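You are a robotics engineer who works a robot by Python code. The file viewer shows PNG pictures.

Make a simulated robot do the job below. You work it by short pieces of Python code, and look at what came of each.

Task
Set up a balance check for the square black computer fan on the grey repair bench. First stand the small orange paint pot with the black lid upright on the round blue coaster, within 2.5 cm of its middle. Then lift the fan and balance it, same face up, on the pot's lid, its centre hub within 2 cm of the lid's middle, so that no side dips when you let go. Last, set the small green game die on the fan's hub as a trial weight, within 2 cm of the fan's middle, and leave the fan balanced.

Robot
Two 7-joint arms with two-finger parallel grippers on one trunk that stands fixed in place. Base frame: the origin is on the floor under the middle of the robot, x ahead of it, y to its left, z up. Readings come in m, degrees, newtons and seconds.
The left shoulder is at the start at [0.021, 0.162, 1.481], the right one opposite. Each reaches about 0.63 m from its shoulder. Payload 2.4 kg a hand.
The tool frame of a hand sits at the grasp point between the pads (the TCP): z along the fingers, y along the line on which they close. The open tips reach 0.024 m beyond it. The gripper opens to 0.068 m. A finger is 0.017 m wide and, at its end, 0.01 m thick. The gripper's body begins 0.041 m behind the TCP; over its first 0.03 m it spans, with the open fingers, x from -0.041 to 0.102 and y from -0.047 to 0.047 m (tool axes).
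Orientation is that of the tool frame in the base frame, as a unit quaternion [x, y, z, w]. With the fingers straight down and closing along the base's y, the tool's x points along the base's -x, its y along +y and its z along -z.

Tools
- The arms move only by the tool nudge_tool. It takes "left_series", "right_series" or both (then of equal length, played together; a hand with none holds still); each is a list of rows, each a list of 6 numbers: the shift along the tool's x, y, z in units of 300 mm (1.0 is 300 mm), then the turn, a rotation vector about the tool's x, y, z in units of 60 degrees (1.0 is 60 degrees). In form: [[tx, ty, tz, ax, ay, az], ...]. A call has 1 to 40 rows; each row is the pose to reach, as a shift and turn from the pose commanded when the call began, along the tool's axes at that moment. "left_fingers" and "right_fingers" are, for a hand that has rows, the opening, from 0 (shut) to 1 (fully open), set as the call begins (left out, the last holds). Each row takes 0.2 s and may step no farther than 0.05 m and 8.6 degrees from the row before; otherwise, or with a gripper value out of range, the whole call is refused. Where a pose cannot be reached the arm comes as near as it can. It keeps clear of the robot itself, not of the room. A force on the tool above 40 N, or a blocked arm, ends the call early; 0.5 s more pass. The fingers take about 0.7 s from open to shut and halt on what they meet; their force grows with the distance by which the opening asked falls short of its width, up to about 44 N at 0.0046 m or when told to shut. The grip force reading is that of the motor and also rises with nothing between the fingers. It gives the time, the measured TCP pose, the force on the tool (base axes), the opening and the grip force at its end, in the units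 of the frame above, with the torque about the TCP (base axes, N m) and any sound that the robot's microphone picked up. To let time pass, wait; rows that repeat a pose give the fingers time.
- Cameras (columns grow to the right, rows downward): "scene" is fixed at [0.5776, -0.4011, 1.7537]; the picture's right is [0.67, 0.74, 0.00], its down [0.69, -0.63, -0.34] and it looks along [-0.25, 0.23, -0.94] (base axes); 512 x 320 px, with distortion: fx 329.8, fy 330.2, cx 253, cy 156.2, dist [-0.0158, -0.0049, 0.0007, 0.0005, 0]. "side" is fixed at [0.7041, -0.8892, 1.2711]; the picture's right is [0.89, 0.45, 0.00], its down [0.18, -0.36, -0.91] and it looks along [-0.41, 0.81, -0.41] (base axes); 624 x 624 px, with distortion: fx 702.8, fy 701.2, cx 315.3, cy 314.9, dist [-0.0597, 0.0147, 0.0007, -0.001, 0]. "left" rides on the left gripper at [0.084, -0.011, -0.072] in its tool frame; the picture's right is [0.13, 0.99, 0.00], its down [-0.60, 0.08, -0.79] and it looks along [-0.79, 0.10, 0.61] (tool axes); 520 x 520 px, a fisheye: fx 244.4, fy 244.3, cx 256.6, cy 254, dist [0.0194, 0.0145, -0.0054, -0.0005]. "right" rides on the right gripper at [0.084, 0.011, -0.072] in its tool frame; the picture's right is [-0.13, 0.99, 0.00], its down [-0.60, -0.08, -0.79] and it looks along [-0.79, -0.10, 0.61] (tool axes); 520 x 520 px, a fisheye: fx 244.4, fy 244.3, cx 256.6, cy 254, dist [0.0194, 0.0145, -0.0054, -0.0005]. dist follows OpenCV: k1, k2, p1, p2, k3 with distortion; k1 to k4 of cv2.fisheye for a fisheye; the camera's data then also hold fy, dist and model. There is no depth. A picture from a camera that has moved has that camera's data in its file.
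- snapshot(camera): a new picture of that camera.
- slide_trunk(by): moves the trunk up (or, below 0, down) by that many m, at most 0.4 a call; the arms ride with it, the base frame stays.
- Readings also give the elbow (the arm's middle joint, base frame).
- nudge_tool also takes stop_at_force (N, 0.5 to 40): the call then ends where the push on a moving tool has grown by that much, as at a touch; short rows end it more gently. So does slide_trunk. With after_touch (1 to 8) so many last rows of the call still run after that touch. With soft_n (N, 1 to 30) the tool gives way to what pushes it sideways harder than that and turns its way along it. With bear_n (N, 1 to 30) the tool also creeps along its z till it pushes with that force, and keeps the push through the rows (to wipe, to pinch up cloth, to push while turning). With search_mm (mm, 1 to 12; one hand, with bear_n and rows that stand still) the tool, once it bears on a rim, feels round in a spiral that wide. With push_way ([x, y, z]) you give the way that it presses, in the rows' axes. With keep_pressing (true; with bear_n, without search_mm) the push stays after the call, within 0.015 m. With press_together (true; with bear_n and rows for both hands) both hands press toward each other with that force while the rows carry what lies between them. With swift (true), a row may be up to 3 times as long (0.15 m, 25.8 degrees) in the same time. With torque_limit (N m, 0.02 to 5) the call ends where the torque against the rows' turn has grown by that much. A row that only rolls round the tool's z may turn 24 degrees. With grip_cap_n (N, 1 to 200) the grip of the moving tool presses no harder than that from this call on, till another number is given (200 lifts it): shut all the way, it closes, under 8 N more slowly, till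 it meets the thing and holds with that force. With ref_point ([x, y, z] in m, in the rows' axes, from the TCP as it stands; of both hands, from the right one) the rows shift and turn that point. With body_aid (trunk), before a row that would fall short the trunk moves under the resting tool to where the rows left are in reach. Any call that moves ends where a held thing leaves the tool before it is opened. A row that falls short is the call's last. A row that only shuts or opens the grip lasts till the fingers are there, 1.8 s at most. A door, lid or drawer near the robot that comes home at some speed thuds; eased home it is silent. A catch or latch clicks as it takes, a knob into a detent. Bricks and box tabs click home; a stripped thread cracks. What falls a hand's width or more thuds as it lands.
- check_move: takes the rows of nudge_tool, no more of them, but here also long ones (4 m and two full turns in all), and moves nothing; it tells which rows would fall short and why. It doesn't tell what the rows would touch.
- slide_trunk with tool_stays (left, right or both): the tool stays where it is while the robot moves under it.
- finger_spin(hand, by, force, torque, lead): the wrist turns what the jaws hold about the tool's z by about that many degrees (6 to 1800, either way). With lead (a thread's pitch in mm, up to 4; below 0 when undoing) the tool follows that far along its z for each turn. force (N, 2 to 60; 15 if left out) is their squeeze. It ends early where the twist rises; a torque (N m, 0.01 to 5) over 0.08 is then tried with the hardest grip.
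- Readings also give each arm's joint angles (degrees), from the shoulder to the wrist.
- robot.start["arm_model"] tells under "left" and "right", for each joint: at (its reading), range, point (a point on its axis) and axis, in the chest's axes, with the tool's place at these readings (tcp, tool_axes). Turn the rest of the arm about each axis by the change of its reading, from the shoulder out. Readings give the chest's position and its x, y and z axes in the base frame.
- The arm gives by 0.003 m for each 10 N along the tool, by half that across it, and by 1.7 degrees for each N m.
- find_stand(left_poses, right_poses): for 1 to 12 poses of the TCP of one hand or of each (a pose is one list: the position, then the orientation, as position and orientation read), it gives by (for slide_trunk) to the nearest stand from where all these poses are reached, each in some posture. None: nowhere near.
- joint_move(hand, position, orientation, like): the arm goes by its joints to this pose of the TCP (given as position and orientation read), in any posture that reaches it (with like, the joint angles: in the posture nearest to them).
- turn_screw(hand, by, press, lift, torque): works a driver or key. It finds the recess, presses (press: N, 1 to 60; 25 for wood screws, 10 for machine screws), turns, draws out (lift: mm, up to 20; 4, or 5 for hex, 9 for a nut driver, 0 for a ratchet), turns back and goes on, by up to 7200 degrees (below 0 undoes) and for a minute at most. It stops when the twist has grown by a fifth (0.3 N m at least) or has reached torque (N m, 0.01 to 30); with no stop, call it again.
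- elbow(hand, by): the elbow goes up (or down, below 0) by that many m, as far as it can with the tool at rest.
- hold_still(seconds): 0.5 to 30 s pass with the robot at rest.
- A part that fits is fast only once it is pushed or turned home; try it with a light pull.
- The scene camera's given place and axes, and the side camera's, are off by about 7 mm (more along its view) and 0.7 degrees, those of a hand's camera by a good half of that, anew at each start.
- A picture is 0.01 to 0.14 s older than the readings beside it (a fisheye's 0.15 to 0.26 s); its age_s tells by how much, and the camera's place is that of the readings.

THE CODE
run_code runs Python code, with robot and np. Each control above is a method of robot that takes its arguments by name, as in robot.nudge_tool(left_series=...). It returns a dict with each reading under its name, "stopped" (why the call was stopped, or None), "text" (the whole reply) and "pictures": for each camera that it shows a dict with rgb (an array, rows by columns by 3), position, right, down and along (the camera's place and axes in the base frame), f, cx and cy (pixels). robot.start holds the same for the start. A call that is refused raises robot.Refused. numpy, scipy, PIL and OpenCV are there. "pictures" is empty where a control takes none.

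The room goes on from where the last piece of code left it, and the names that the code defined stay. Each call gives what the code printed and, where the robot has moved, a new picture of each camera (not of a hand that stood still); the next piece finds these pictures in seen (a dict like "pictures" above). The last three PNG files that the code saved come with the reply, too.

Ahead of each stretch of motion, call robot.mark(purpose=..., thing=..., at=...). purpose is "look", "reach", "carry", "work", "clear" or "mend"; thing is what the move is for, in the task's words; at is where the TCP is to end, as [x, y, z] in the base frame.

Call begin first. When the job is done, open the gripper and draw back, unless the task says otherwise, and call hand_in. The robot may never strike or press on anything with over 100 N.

Request:
begin()

```text
The code runs in /workdir/runs/start0.
time: 0.0
left_position: [0.2256, -0.0104, 1.1542]
left_orientation: [0.0, 1.0, 0.001, -0.001]
left_wrist_force: [-0.1, -0.1, -0.3]
left_moment: [-0.03, 0.01, -0.01]
left_finger_gap: 0.0679
left_grip_force: 0.0
left_joint angles: [11.4, 1.8, -46.4, 109.2, 10.3, -115.3, 50.1]
left_elbow: [0.0853, 0.152, 1.2517]
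right_position: [0.2503, -0.2813, 1.1316]
right_orientation: [0.0, 1.0, 0.0, -0.001]
right_wrist_force: [0.1, -0.7, -0.6]
right_moment: [0.01, 0.0, 0.02]
right_finger_gap: 0.0679
right_grip_force: 0.1
right_joint angles: [-5.3, 43.7, -6.3, 108.2, 42.3, -93.6, 16.8]
right_elbow: [0.0297, -0.3264, 1.3046]
trunk travel left (down, up): [-0.694, 0.156]
chest position: [0.0037, -0.0025, 1.4812]
chest axes: [[1.0, 0.0, -0.0055], [0.0, 1.0, 0.0018], [0.0055, -0.0018, 1.0]]
at 0 s; pictures: scene, right, left, side
```

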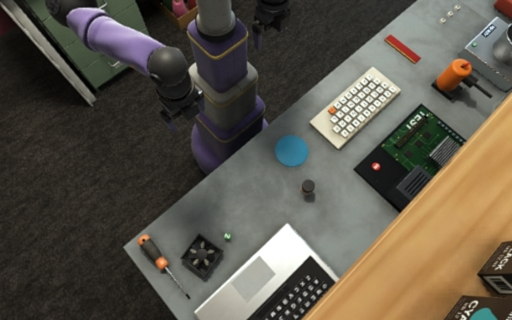

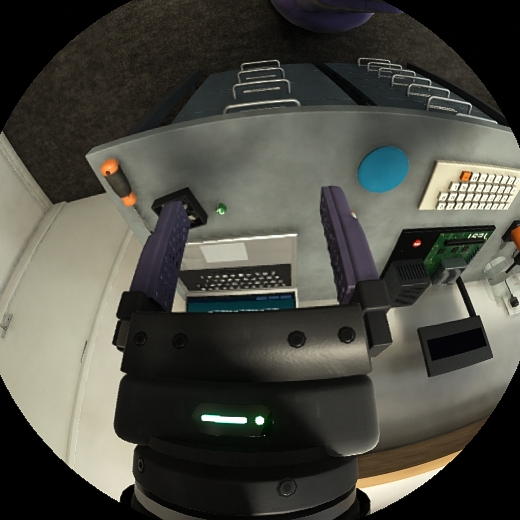

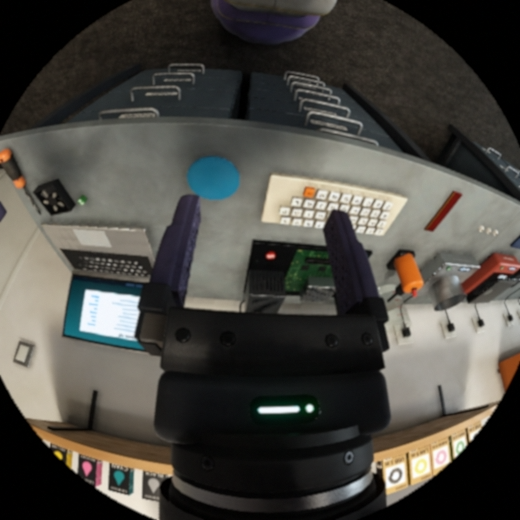

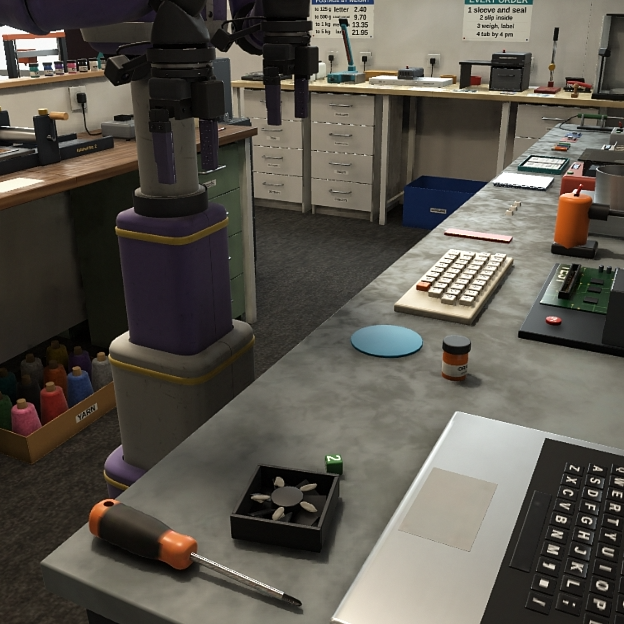

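```python
import cv2
from PIL import Image
from scipy.spatial.transform import Rotation as R
P=robot.start['pictures']
print(robot.start.keys())
for k,v in P.items():
    print(k,{a:(b if a!='rgb' else b.shape) for a,b in v.items()})
print(robot.start['arm_model'])
def crop(p,box,s,name):
    im=Image.fromarray(p['rgb']).crop(box)
    im=im.resize((im.width*s,im.height*s),Image.BICUBIC); im.save(name)
crop(P['side'],(210,430,370,570),6,'a.png')
crop(P['side'],(340,300,500,400),6,'b.png')
crop(P['scene'],(170,120,330,290),6,'c.png')
```

```text
dict_keys(['stopped', 'text', 'time', 'left_position', 'left_orientation', 'left_wrist_force', 'left_moment', 'left_finger_gap', 'left_grip_force', 'left_joint angles', 'left_elbow', 'right_position', 'right_orientation', 'right_wrist_force', 'right_moment', 'right_finger_gap', 'right_grip_force', 'right_joint angles', 'right_elbow', 'trunk travel left (down, up)', 'chest position', 'chest axes', 'pictures', 'arm_model'])
scene {'position': array([ 0.5776, -0.4011,  1.7537]), 'right': array([0.6734, 0.7392, 0.    ]), 'down': array([ 0.6946, -0.6327, -0.3424]), 'along': array([-0.2531,  0.2306, -0.9395]), 'f': 329.8, 'cx': 253.0, 'cy': 156.2, 'fy': 330.2, 'dist': array([-0.0158, -0.0049,  0.0007,  0.0005,  0.    ]), 'model': 'radial', 'age_s': 0.029, 'rgb': (320, 512, 3)}
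right {'position': array([ 0.1662, -0.2702,  1.2046]), 'right': array([0.1272, 0.9918, 0.0023]), 'down': array([ 0.6042, -0.0794,  0.7929]), 'along': array([ 0.7867, -0.0995, -0.6093]), 'f': 244.4, 'cx': 256.6, 'cy': 254.0, 'fy': 244.3, 'dist': array([ 0.0194,  0.0145, -0.0054, -0.0005]), 'model': 'fisheye', 'age_s': 0.218, 'rgb': (520, 520, 3)}
left {'position': array([ 0.143 , -0.021 ,  1.2262]), 'right': array([-0.1288,  0.9916,  0.0015]), 'down': array([0.606 , 0.0775, 0.7917]), 'along': array([ 0.785 ,  0.1028, -0.611 ]), 'f': 244.4, 'cx': 256.6, 'cy': 254.0, 'fy': 244.3, 'dist': array([ 0.0194,  0.0145, -0.0054, -0.0005]), 'model': 'fisheye', 'age_s': 0.203, 'rgb': (520, 520, 3)}
side {'position': array([ 0.7041, -0.8892,  1.2711]), 'right': array([0.8922, 0.4517, 0.    ]), 'down': array([ 0.1848, -0.365 , -0.9125]), 'along': array([-0.4122,  0.8141, -0.4091]), 'f': 702.8, 'cx': 315.3, 'cy': 314.9, 'fy': 701.2, 'dist': array([-0.0597,  0.0147,  0.0007, -0.001 ,  0.    ]), 'model': 'radial', 'age_s': 0.047, 'rgb': (624, 624, 3)}
{'left': {'at': [11.39, 1.77, -46.38, 109.2, 10.28, -115.28, 50.11], 'range': [[-66.0, 170.0], [-23.0, 147.0], [-147.0, 147.0], [2.0, 144.0], [-164.0, 164.0], [-115.0, 115.0], [-172.0, 172.0]], 'point': [[0.0162, 0.1038, 0.0001], [0.0162, 0.1649, 0.0], [0.0306, 0.167, -0.0703], [0.0819, 0.153, -0.2312], [0.1334, 0.0985, -0.2238], [0.22, -0.0055, -0.1588], [0.2204, -0.0056, -0.2138]], 'axis': [[0.0, -1.0, 0.0018], [0.9798, 0.0004, 0.1999], [-0.1998, -0.0291, 0.9794], [-0.705, -0.6899, -0.1644], [-0.5768, 0.6927, -0.4329], [-0.7673, -0.6413, -0.0036], [-0.0069, 0.0026, 1.0]], 'slides': [False, False, False, False, False, False, False], 'tcp': [0.2212, -0.0059, -0.3248], 'tool_axes': [[-1.0, 0.0001, -0.0069], [0.0001, 1.0, -0.0026], [0.0069, -0.0026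, -1.0]]}, 'right': {'at': [-5.28, 43.66, -6.25, 108.16, 42.27, -93.6, 16.83], 'range': [[-66.0, 170.0], [-23.0, 147.0], [-147.0, 147.0], [2.0, 144.0], [-164.0, 164.0], [-115.0, 115.0], [-172.0, 172.0]], 'point': [[0.0162, -0.0984, 0.0005], [0.0162, -0.1595, 0.0006], [0.0116, -0.2092, -0.051], [0.0265, -0.3229, -0.1757], [0.1004, -0.319, -0.1902], [0.2437, -0.2754, -0.1799], [0.2441, -0.2756, -0.2349]], 'axis': [[0.0, -1.0, 0.0018], [-0.996, 0.0002, 0.0894], [-0.0647, -0.6917, -0.7193], [0.1699, -0.7179, 0.6751], [0.9545, 0.2901, 0.0684], [0.2905, -0.9569, 0.0054], [0.0069, -0.0036, -1.0]], 'slides': [False, False, False, False, False, False, False], 'tcp': [0.2448, -0.276, -0.3459], 'tool_axes': [[-1.0, -0.001, -0.0069], [-0.001, 1.0, -0.0036], [0.0069, -0.0036, -1.0]]}}
at 0 s; pictures: a.png, b.png, c.png
```

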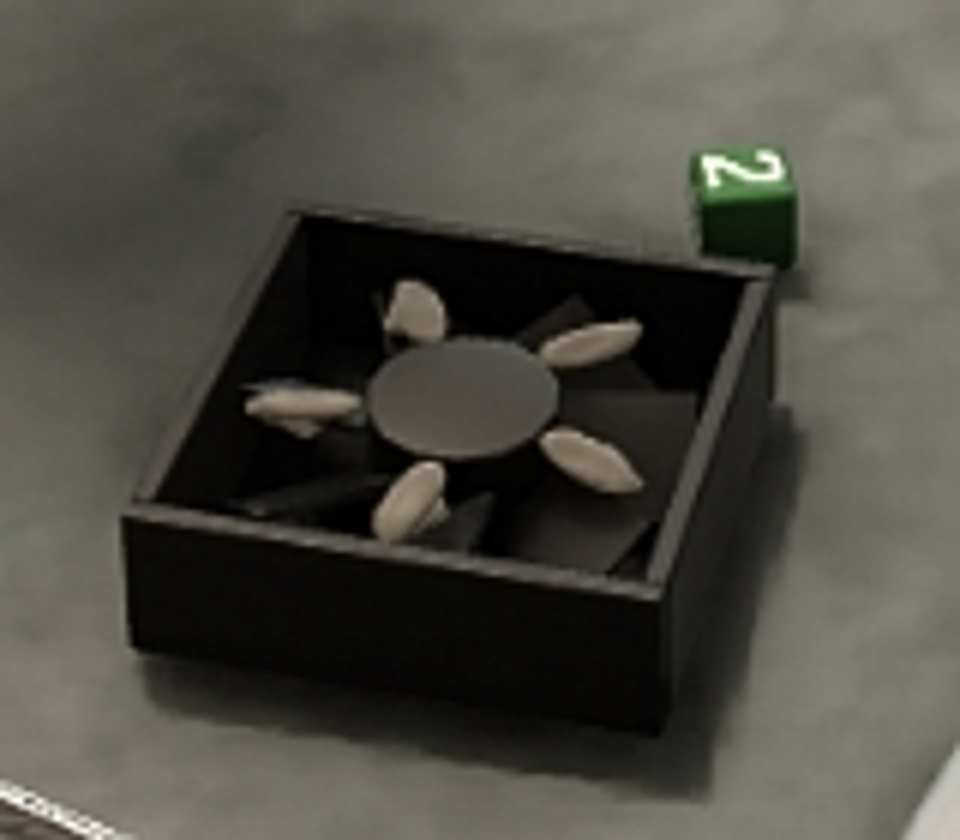

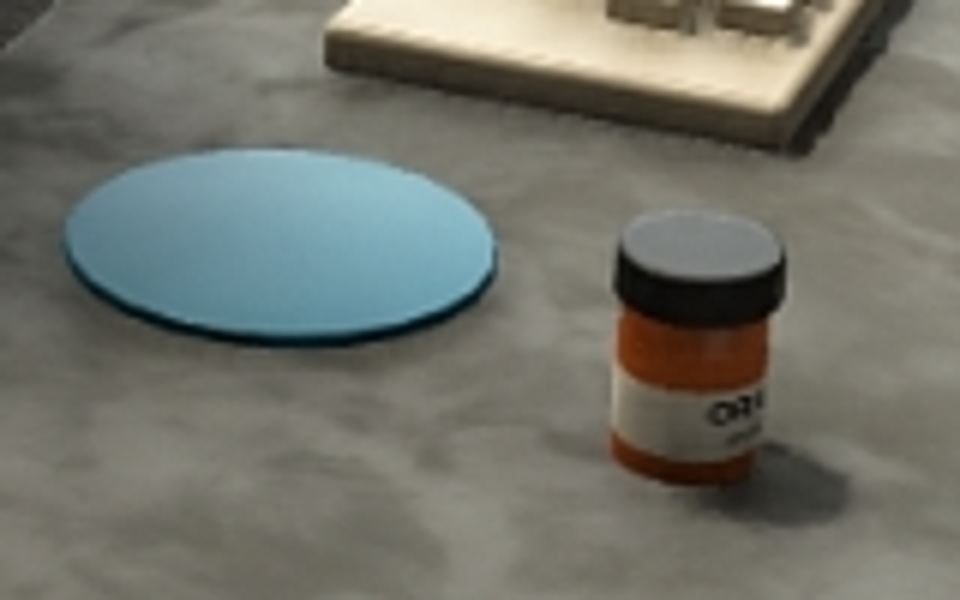

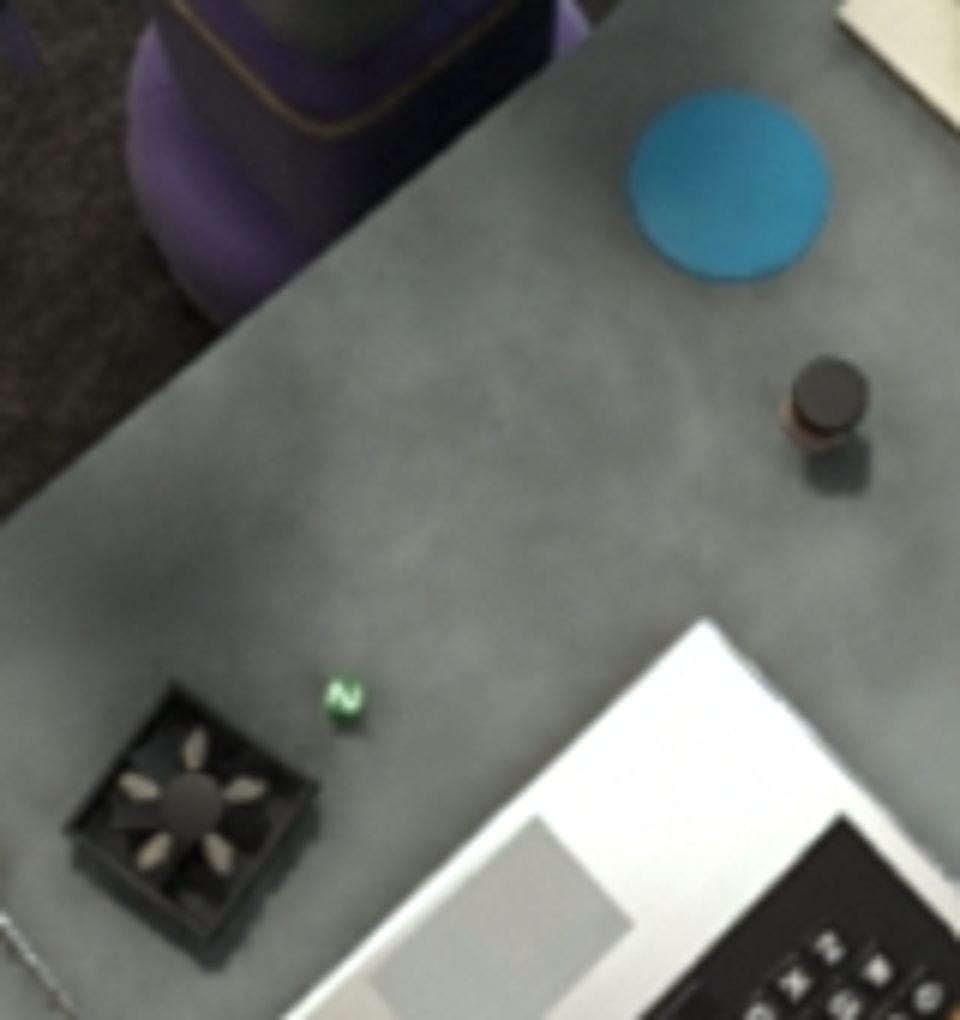

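```python
def K(p): return np.array([[p['f'],0,p['cx']],[0,p['fy'],p['cy']],[0,0,1.]])
def Rc(p):
    M=np.array([p['right'],p['down'],p['along']]).T
    u,s,vt=np.linalg.svd(M); return u@vt
def ray(p,uv):
    a=np.array(uv,float).reshape(1,1,2)
    if p['model']=='fisheye':
        xd=(uv[0]-p['cx'])/p['f']; yd=(uv[1]-p['cy'])/p['fy']; td=np.hypot(xd,yd); t=td
        k=p['dist']
        for _ in range(30): t=td/(1+k[0]*t**2+k[1]*t**4+k[2]*t**6+k[3]*t**8)
        d=np.array([np.sin(t)*xd/td,np.sin(t)*yd/td,np.cos(t)])
    else:
        n=cv2.undistortPoints(a,K(p),p['dist'])[0,0]; d=np.array([n[0],n[1],1.])
    d=Rc(p)@d
    return np.array(p['position']),d/np.linalg.norm(d)
def proj(p,X):
    X=np.atleast_2d(X); c=(X-p['position'])@Rc(p)
    if p['model']=='fisheye':
        r=np.hypot(c[:,0],c[:,1]); t=np.arctan2(r,c[:,2]);k=p['dist']
        td=t*(1+k[0]*t**2+k[1]*t**4+k[2]*t**6+k[3]*t**8)
        return np.c_[p['cx']+p['f']*td*c[:,0]/r,p['cy']+p['fy']*td*c[:,1]/r]
    return cv2.projectPoints(c,np.zeros(3),np.zeros(3),K(p),p['dist'])[0][:,0]
def tri(obs):
    A=np.zeros((3,3));b=np.zeros(3);rs=[ray(p,uv) for p,uv in obs]
    for o,d in rs:
        M=np.eye(3)-np.outer(d,d);A+=M;b+=M@o
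    X=np.linalg.solve(A,b)
    return X.round(4),[round(float(np.linalg.norm(np.cross(X-o,d))),4) for o,d in rs]
def onz(p,uv,z):
    o,d=ray(p,uv);return o+d*(z-o[2])/d[2]
def un(box,s,x,y): return (box[0]+(x+.5)/s-.5,box[1]+(y+.5)/s-.5)
sa=lambda x,y:(P['side'],un((210,430),6,x,y))
sb=lambda x,y:(P['side'],un((340,300),6,x,y))
sc=lambda x,y:(P['scene'],un((170,120),6,x,y))
print('coaster',tri([sb(280,241),sc(730,184)]),tri([sb(280,241),sc(730,184),(P['right'],(383.5,169)),(P['left'],(213.5,178))]))
print('lid',tri([sb(701,246),sc(830,393)]))
print('hub',tri([sa(463,397),sc(191,803)]))
print('die',tri([sa(742,170),sc(344,697)]))
for a,b in [((292,208),(175,682)),((776,272),(320,787)),((662,598),(205,942)),((122,510),(65,830))]:
    print(tri([sa(*a),sc(*b)]))
crop(P['right'],(140,170,260,250),8,'a.png')
crop(P['right'],(320,130,440,240),8,'b.png')
crop(P['left'],(10,140,250,240),5,'c.png')
```

```text
coaster (array([ 0.3997, -0.0829,  0.8504]), [0.0037, 0.0037]) (array([ 0.4018, -0.0743,  0.8502]), [0.0035, 0.0109, 0.0038, 0.0099])
lid (array([ 0.5101, -0.1367,  0.8972]), [0.0034, 0.0034])
hub (array([ 0.4526, -0.4597,  0.8749]), [0.0054, 0.0054])
die (array([ 0.4618, -0.3826,  0.8686]), [0.0048, 0.0048])
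(array([ 0.4082, -0.4327,  0.8762]), [0.0046, 0.0046])
(array([ 0.4838, -0.4152,  0.8777]), [0.004, 0.004])
(array([ 0.5005, -0.4904,  0.88  ]), [0.0054, 0.0054])
(array([ 0.4248, -0.5062,  0.8779]), [0.0045, 0.0045])
at 0 s; pictures: a.png, b.png, c.png
```

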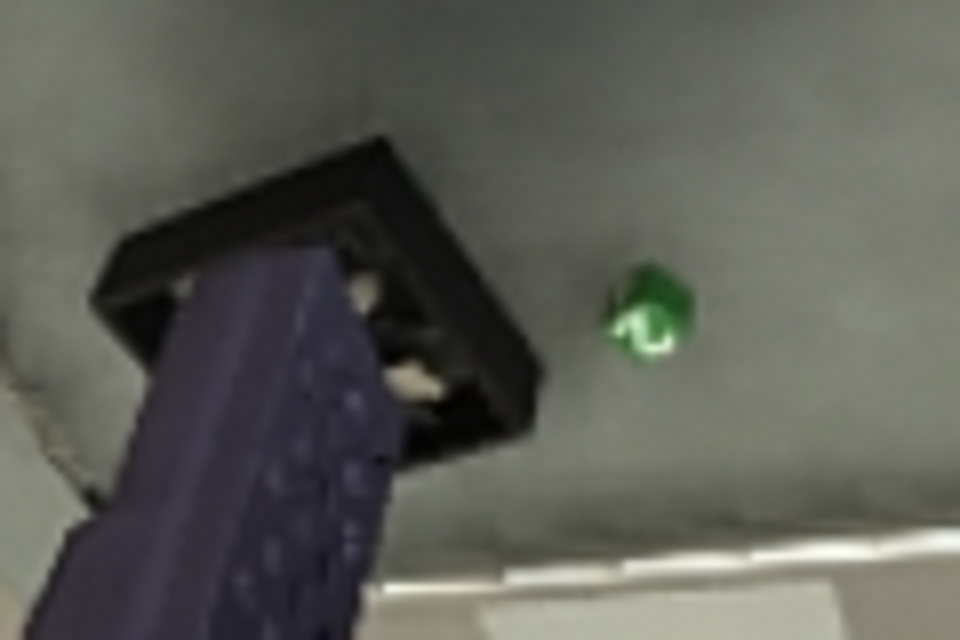

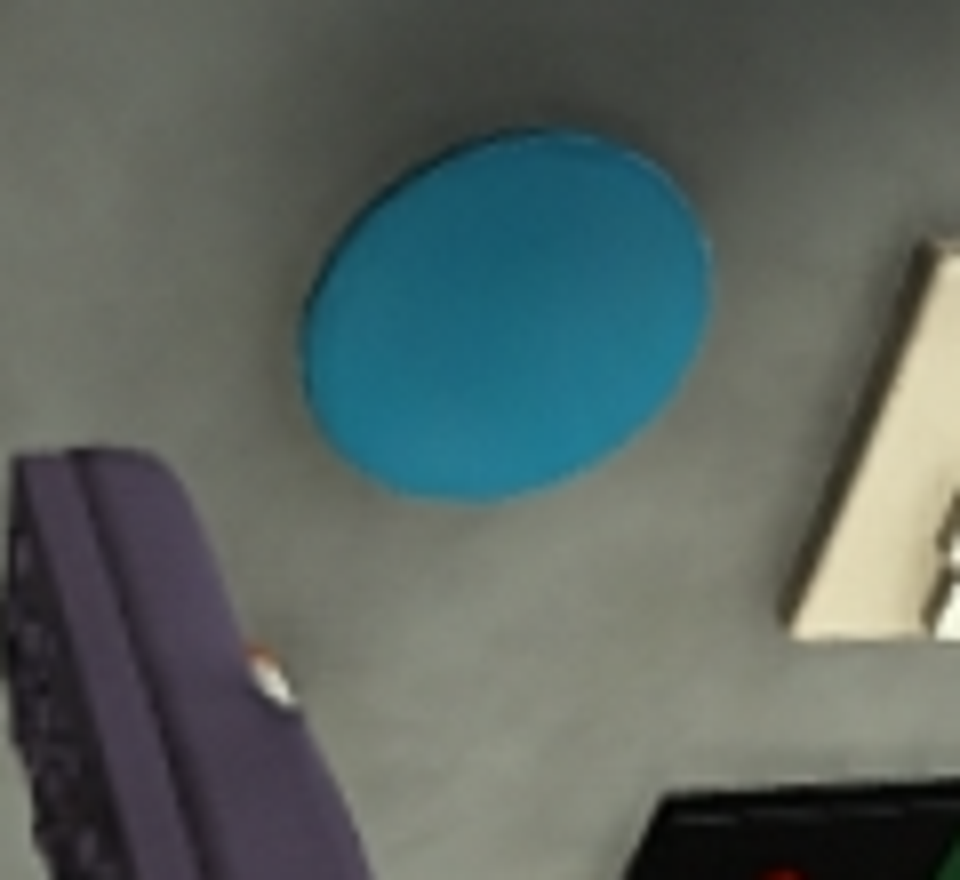

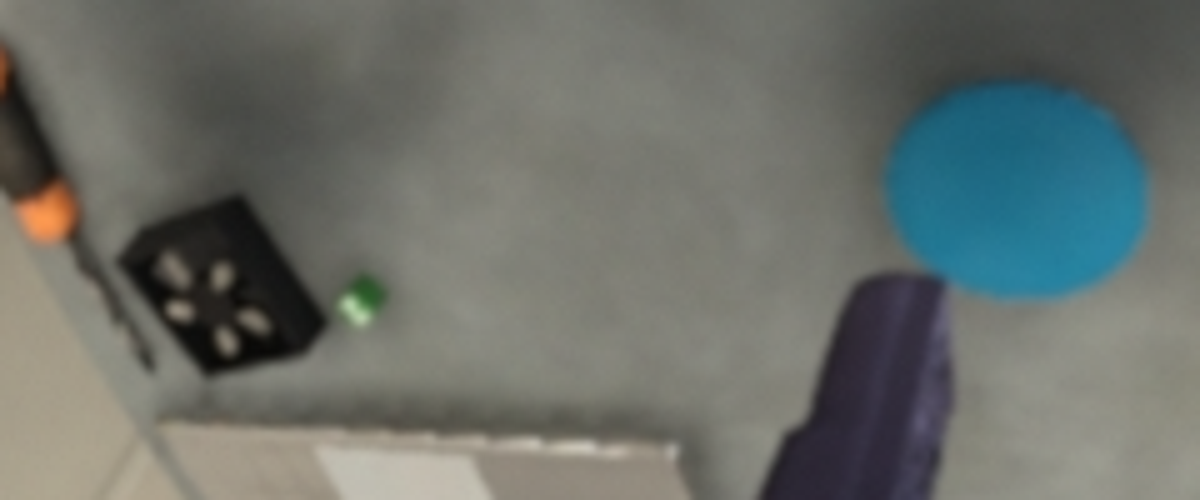

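```python
def ori(yaw=0,pitch=0,roll=0):
    # fingers down; yaw about base z; pitch>0 leans the finger tips away from robot (about tool y)
    return R.from_euler('z',yaw,degrees=True)*R.from_euler('y',-pitch,degrees=True)*R.from_euler('x',roll,degrees=True)*R.from_quat([0,1,0,0])
def pose(p,r): return [float(x) for x in list(p)+list(r.as_quat())]
for name,p,r in [('pot',(0.51,-0.132,0.885),ori()),('pot20',(0.51,-0.132,0.885),ori(0,20)),('pot35',(0.51,-0.132,0.885),ori(0,35)),('coaster',(0.40,-0.078,0.885),ori()),
   ('fanW',(0.418,-0.468,0.885),ori(-77)),('fanN',(0.446,-0.424,0.885),ori(13)),('fanN20',(0.446,-0.424,0.885),ori(13,20)),('hub',(0.453,-0.46,0.89),ori(-30)),('die',(0.462,-0.382,0.877),ori(0)),('die20',(0.462,-0.382,0.877),ori(-30,20))]:
    try: print(name,robot.find_stand(right_poses=[pose(p,r)])['text'])
    except Exception as e: print(name,e)
```

```text
pot by: None
pot20 by: -0.5
pot35 by: -0.4
coaster by: -0.4
fanW by: None
fanN by: None
fanN20 by: -0.5
hub by: None
die by: None
die20 by: -0.5
at 0 s; pictures: scene, side
```

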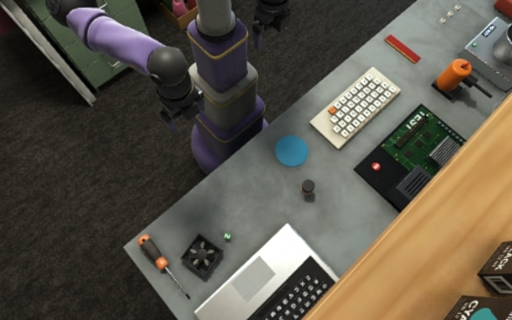

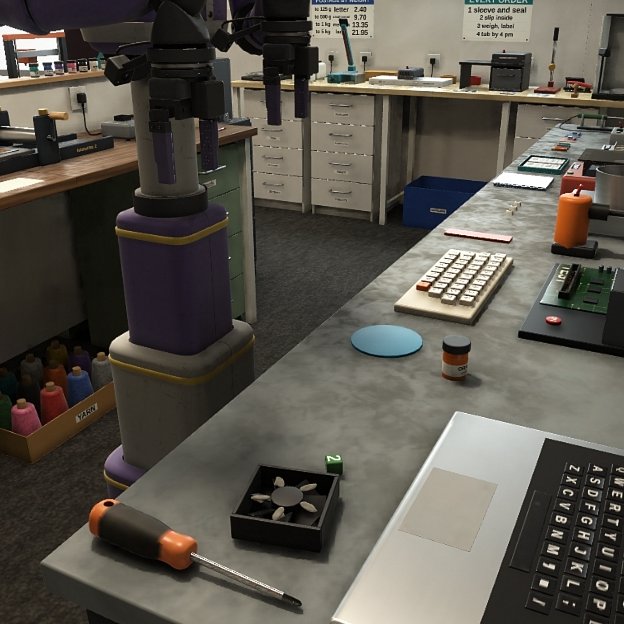

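```python
def avg(cam,n=12):
    ims=[robot.snapshot(camera=cam)['pictures'][cam] for _ in range(n)]
    p=dict(ims[-1]); p['f32']=np.mean([i['rgb'].astype(np.float32) for i in ims],0); p['rgb']=np.clip(p['f32']+.5,0,255).astype(np.uint8)
    p['sd']=float(np.std([i['rgb'].astype(np.float32) for i in ims],0).mean())
    return p
def crop(p,box,s,name,g=1.0,pts=None,lines=None):
    a=p.get('f32',p['rgb']).astype(np.float32)[box[1]:box[3],box[0]:box[2]]
    a=cv2.resize(a,None,fx=s,fy=s,interpolation=cv2.INTER_CUBIC)
    a=np.ascontiguousarray((255*(np.clip(a,0,255)/255)**g).astype(np.uint8))
    f=lambda uv:(int(round((uv[0]-box[0]+.5)*s-.5)),int(round((uv[1]-box[1]+.5)*s-.5)))
    if pts is not None:
        for uv in proj(p,np.array(pts,float)): cv2.circle(a,f(uv),3,(255,0,0),-1)
    if lines is not None:
        for L in lines:
            q=[f(u) for u in proj(p,np.array(L,float))]
            for i in range(len(q)-1): cv2.line(a,q[i],q[i+1],(255,255,0),1,cv2.LINE_AA)
    Image.fromarray(a).save(name)
A0={c:avg(c) for c in ['side','scene','right','left']}
print({c:A0[c]['sd'] for c in A0}, robot.snapshot(camera='side')['text'])
crop(A0['side'],(222,445,352,560),8,'a.png',0.5)
crop(A0['scene'],(172,222,240,290),14,'b.png',0.55)
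crop(A0['side'],(80,0,340,220),4,'c.png',0.6)
```

```text
{'side': 0.7161849737167358, 'scene': 0.7368848323822021, 'right': 3.5553250312805176, 'left': 3.919140577316284} taken
at 0 s; pictures: a.png, b.png, c.png
```

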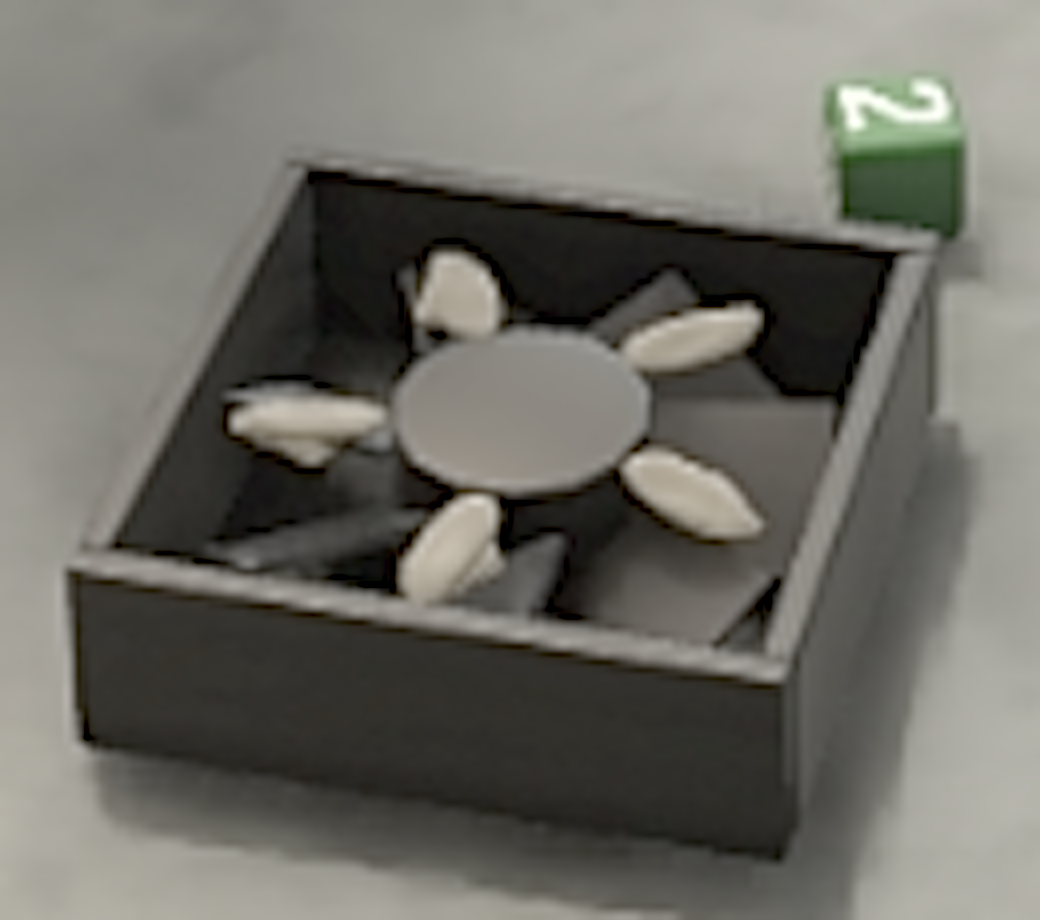

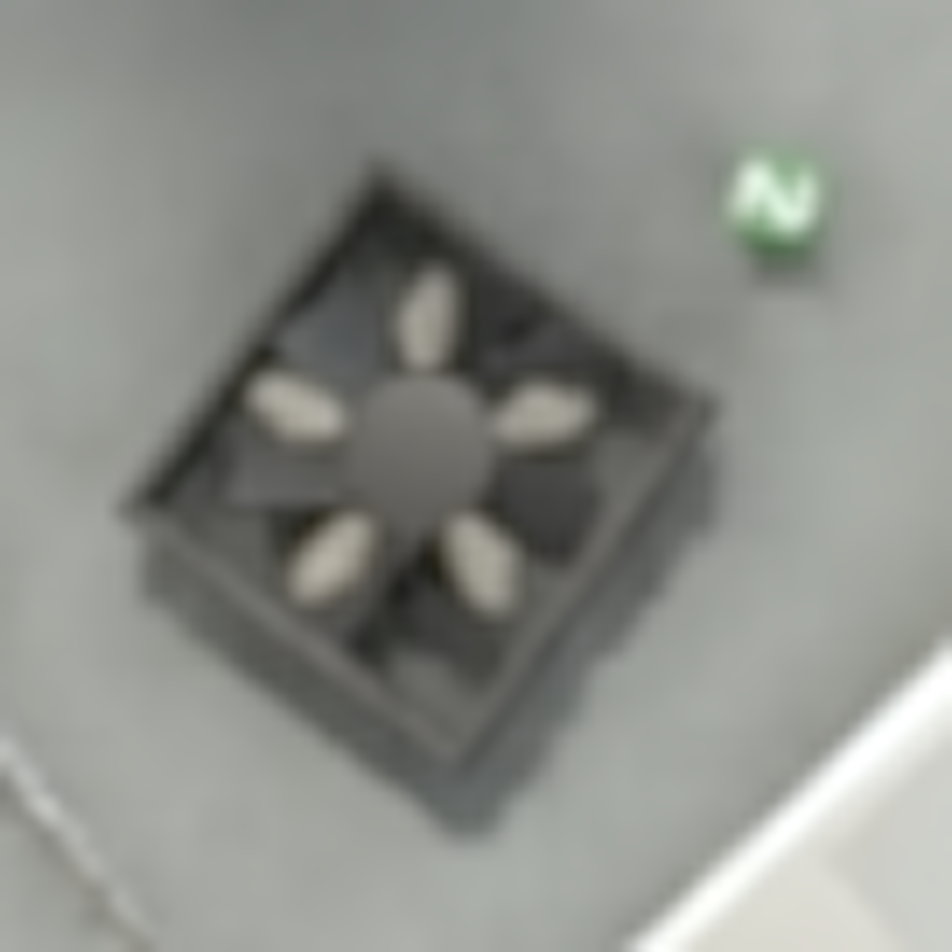

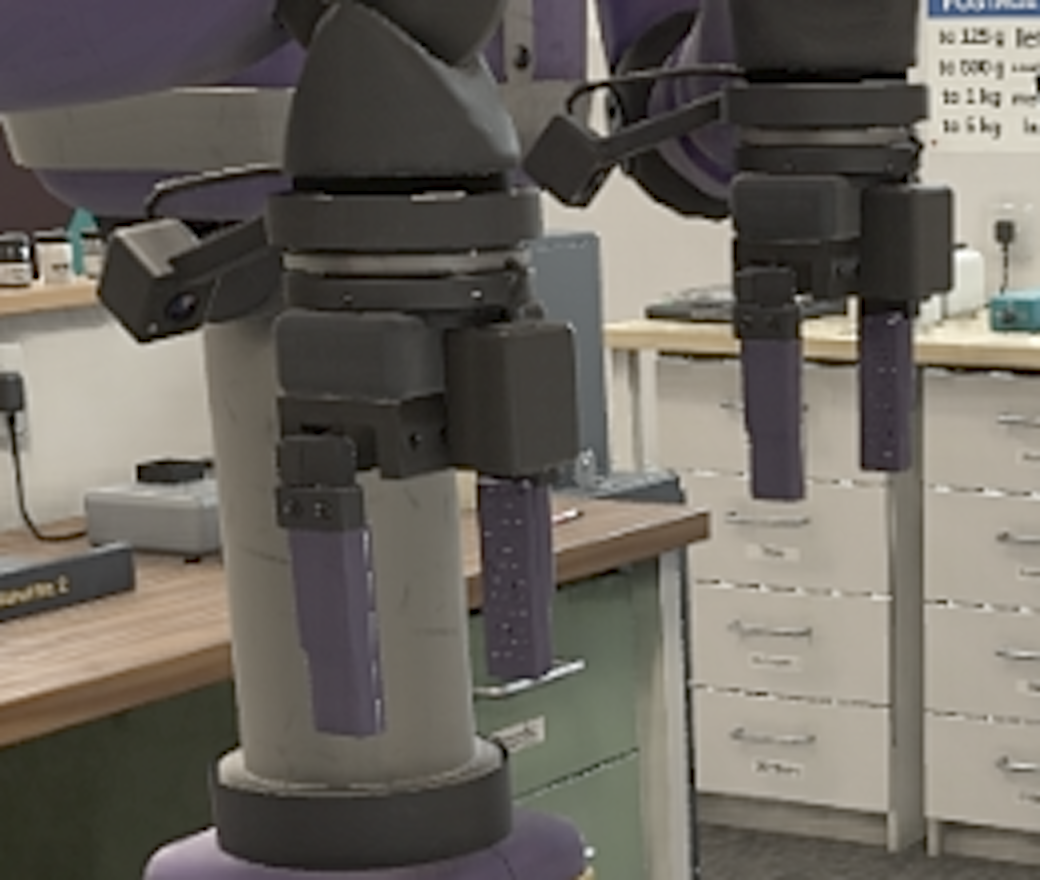

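```python
crop(A0['right'],(70,130,330,290),5,'a.png',0.8)
crop(A0['right'],(340,130,520,270),6,'b.png',0.8)
crop(A0['left'],(240,150,480,280),5,'c.png',0.8)
```

```text
at 0 s; pictures: a.png, b.png, c.png
```

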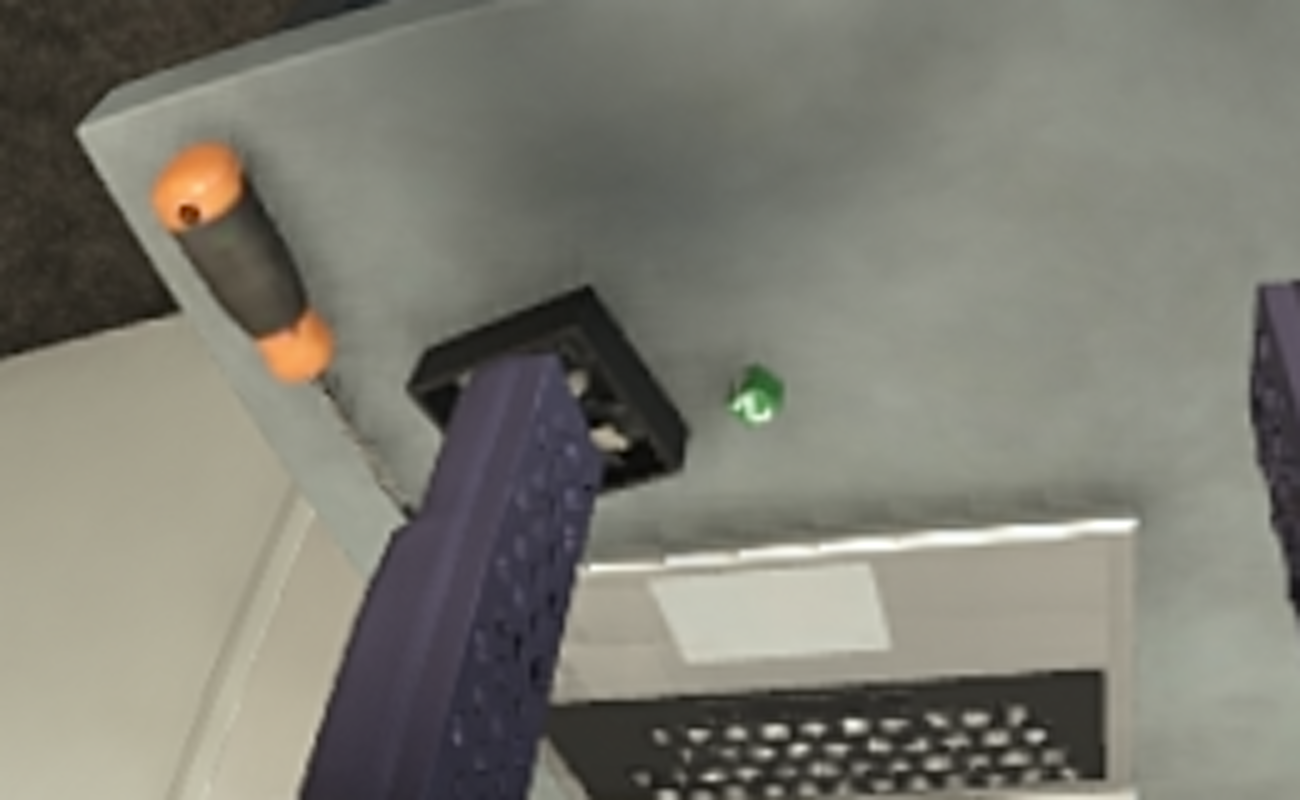

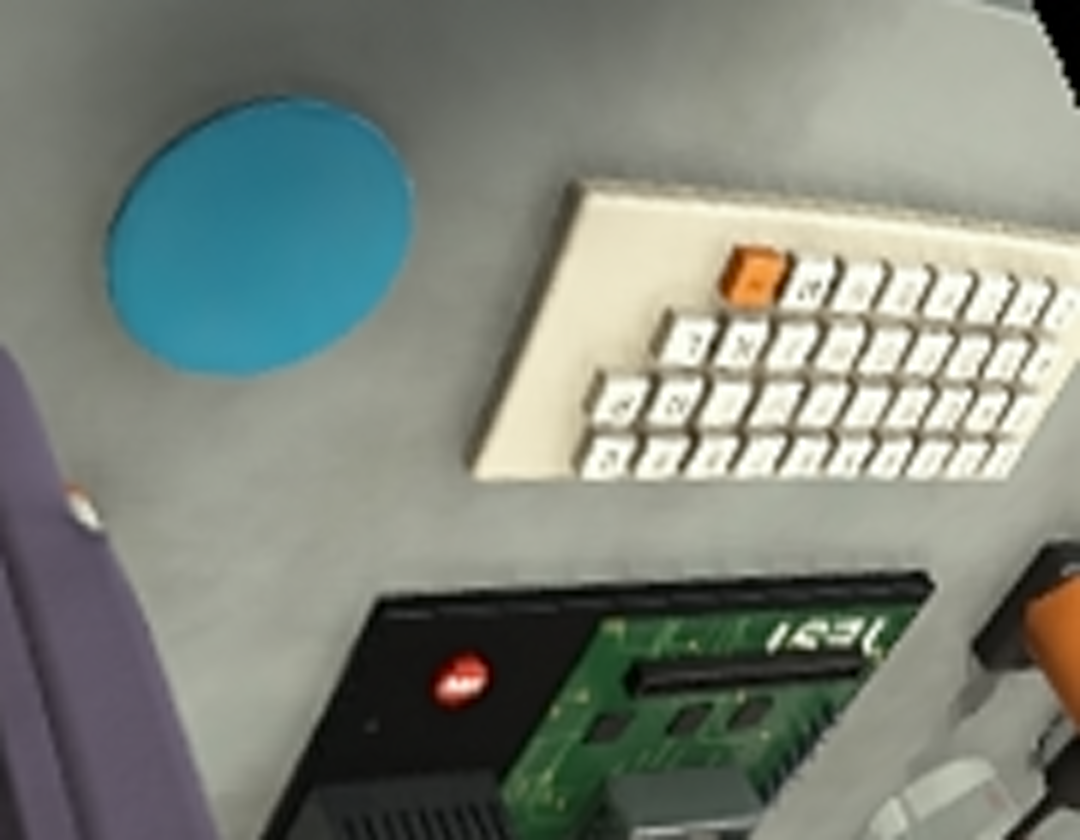

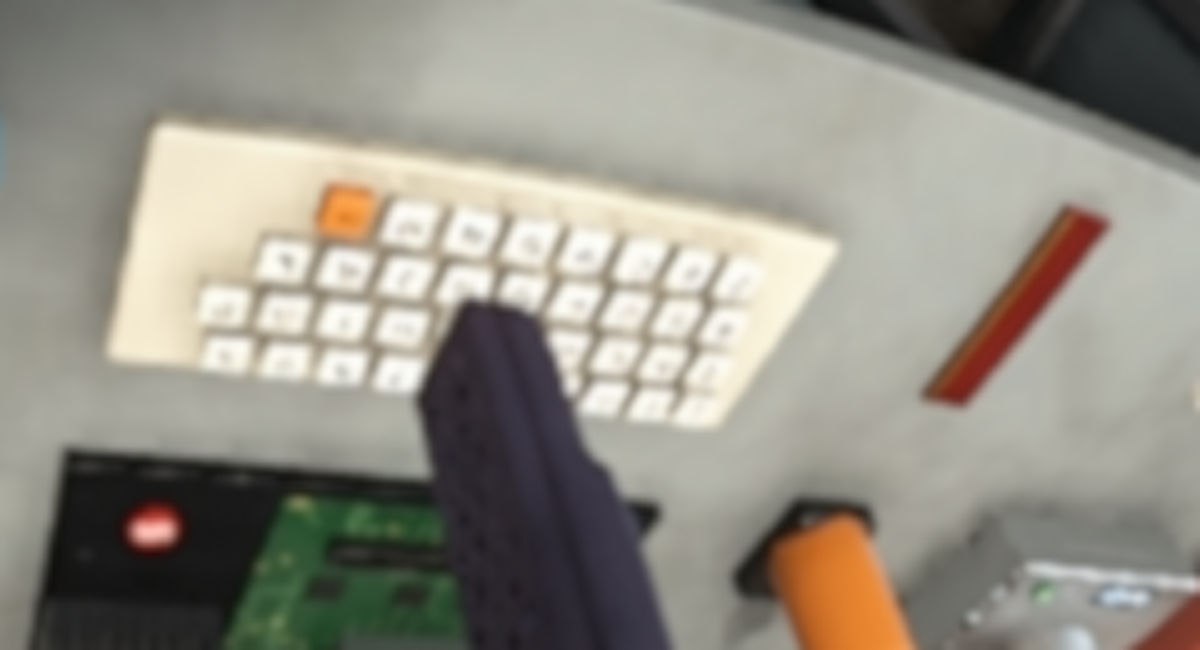

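```python
crop(A0['scene'],(290,20,450,190),6,'a.png',0.9)
crop(A0['scene'],(110,70,310,320),5,'b.png',0.8)
crop(A0['side'],(380,210,580,340),6,'c.png',0.9)
```

```text
at 0 s; pictures: a.png, b.png, c.png
```

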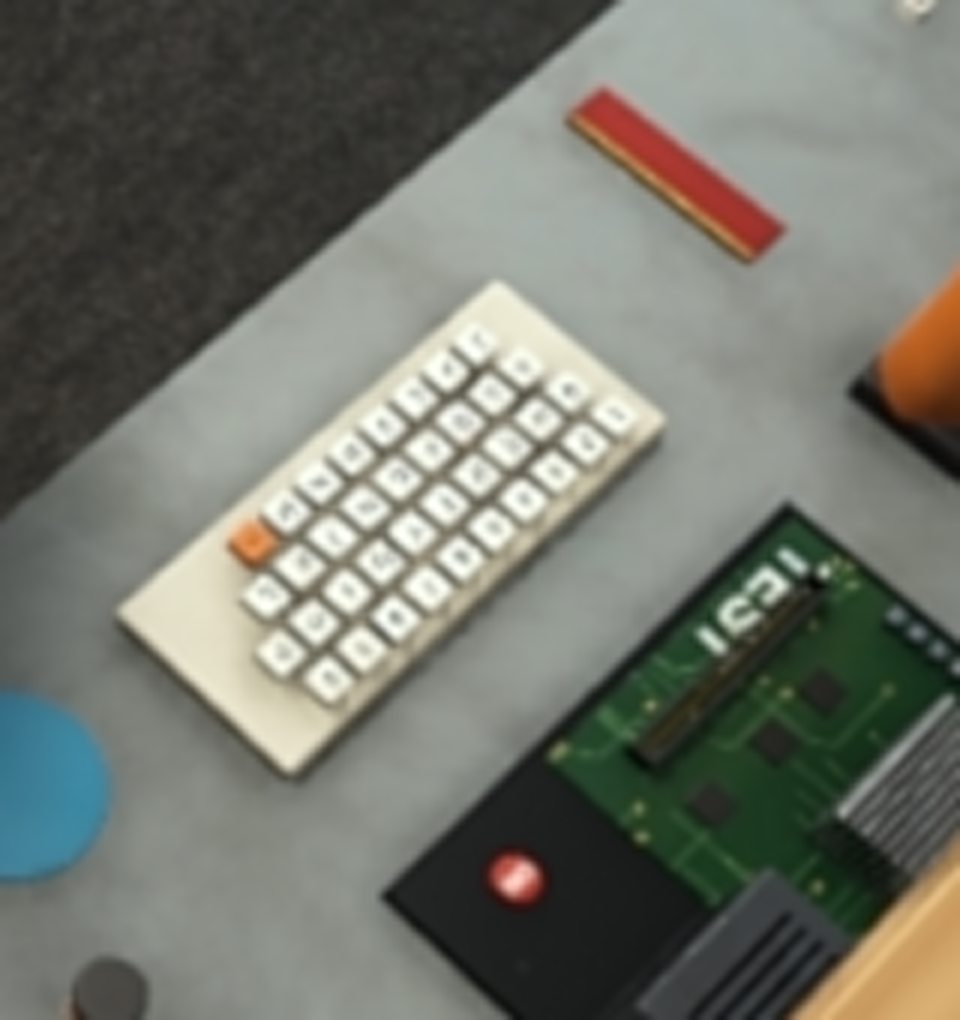

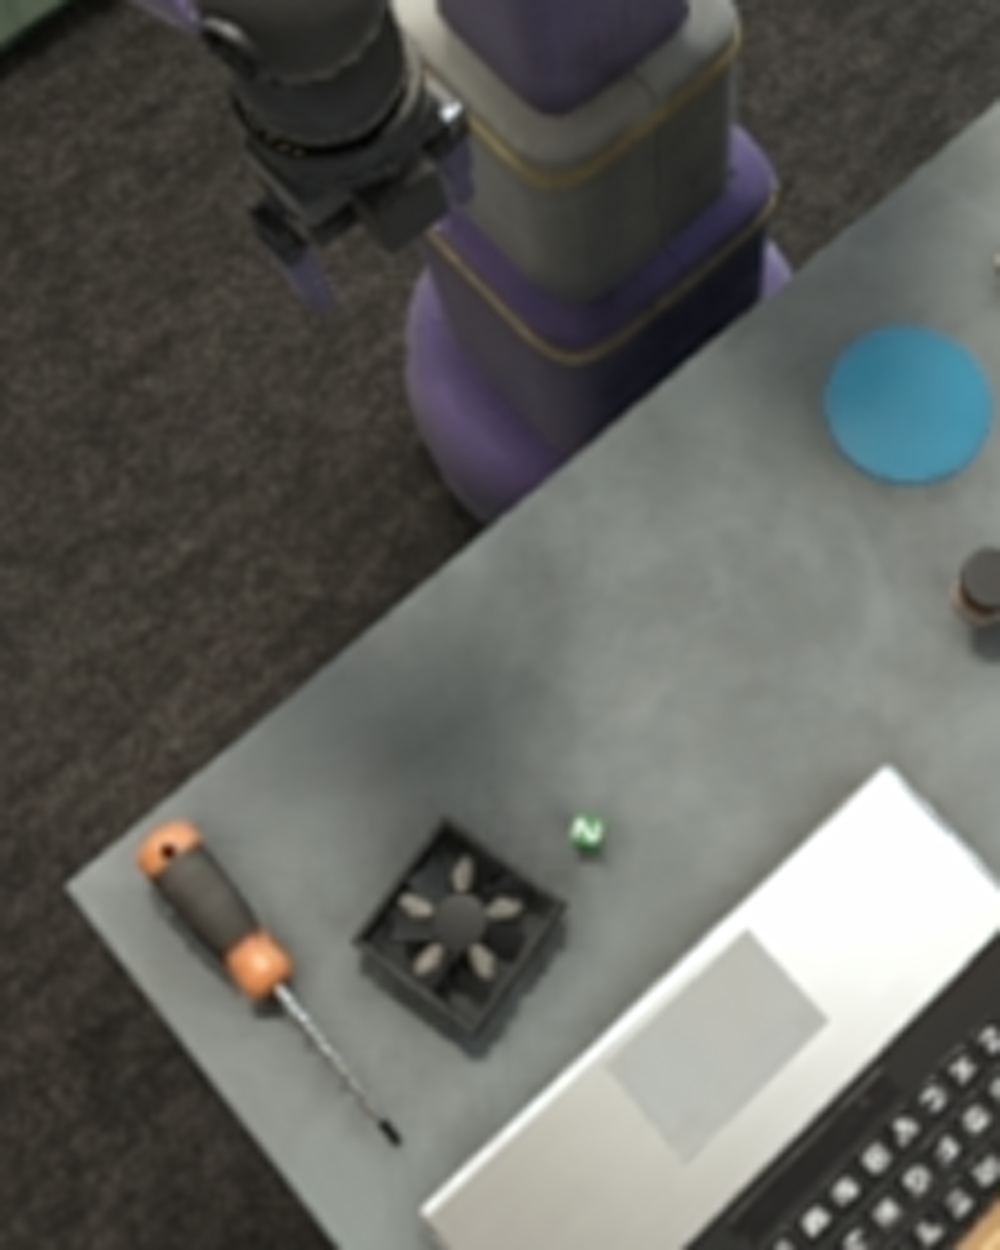

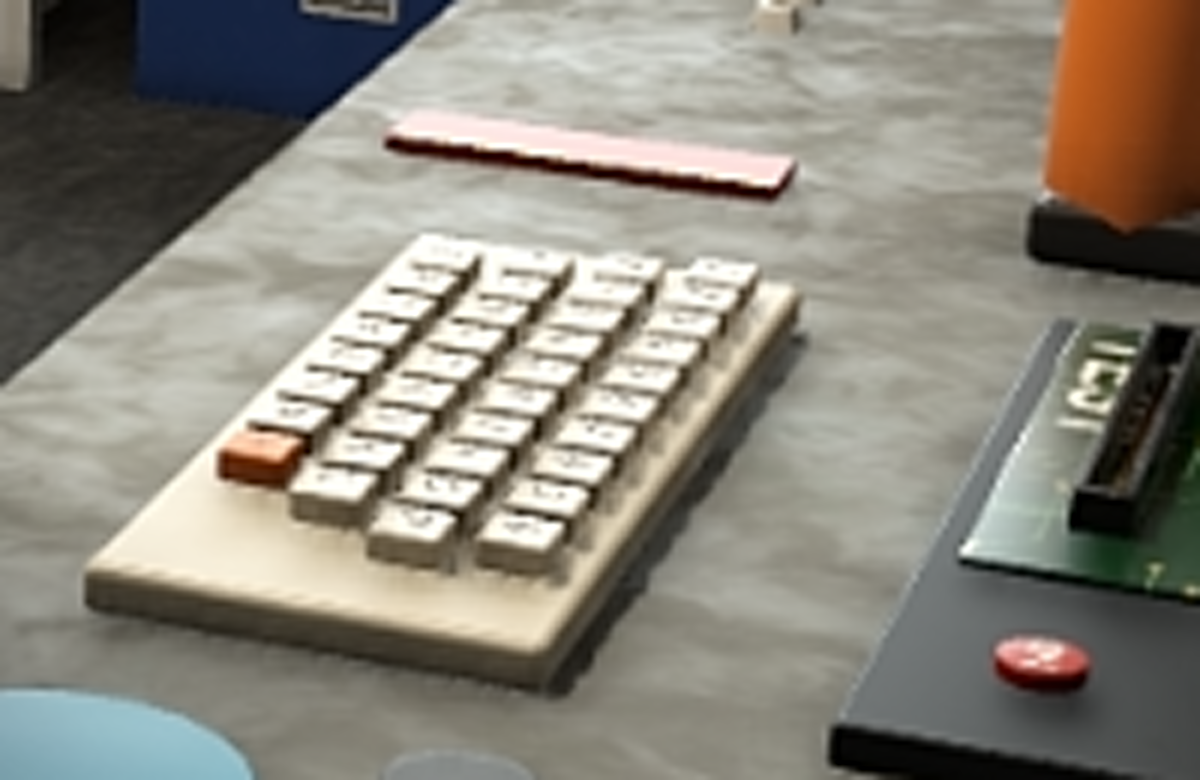

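```python
crop(A0['side'],(380,395,540,565),6,'a.png',0.9)
crop(A0['left'],(20,160,170,270),7,'b.png',0.8)
crop(A0['side'],(30,480,320,624),4,'c.png',0.8)
```

```text
at 0 s; pictures: a.png, b.png, c.png
```

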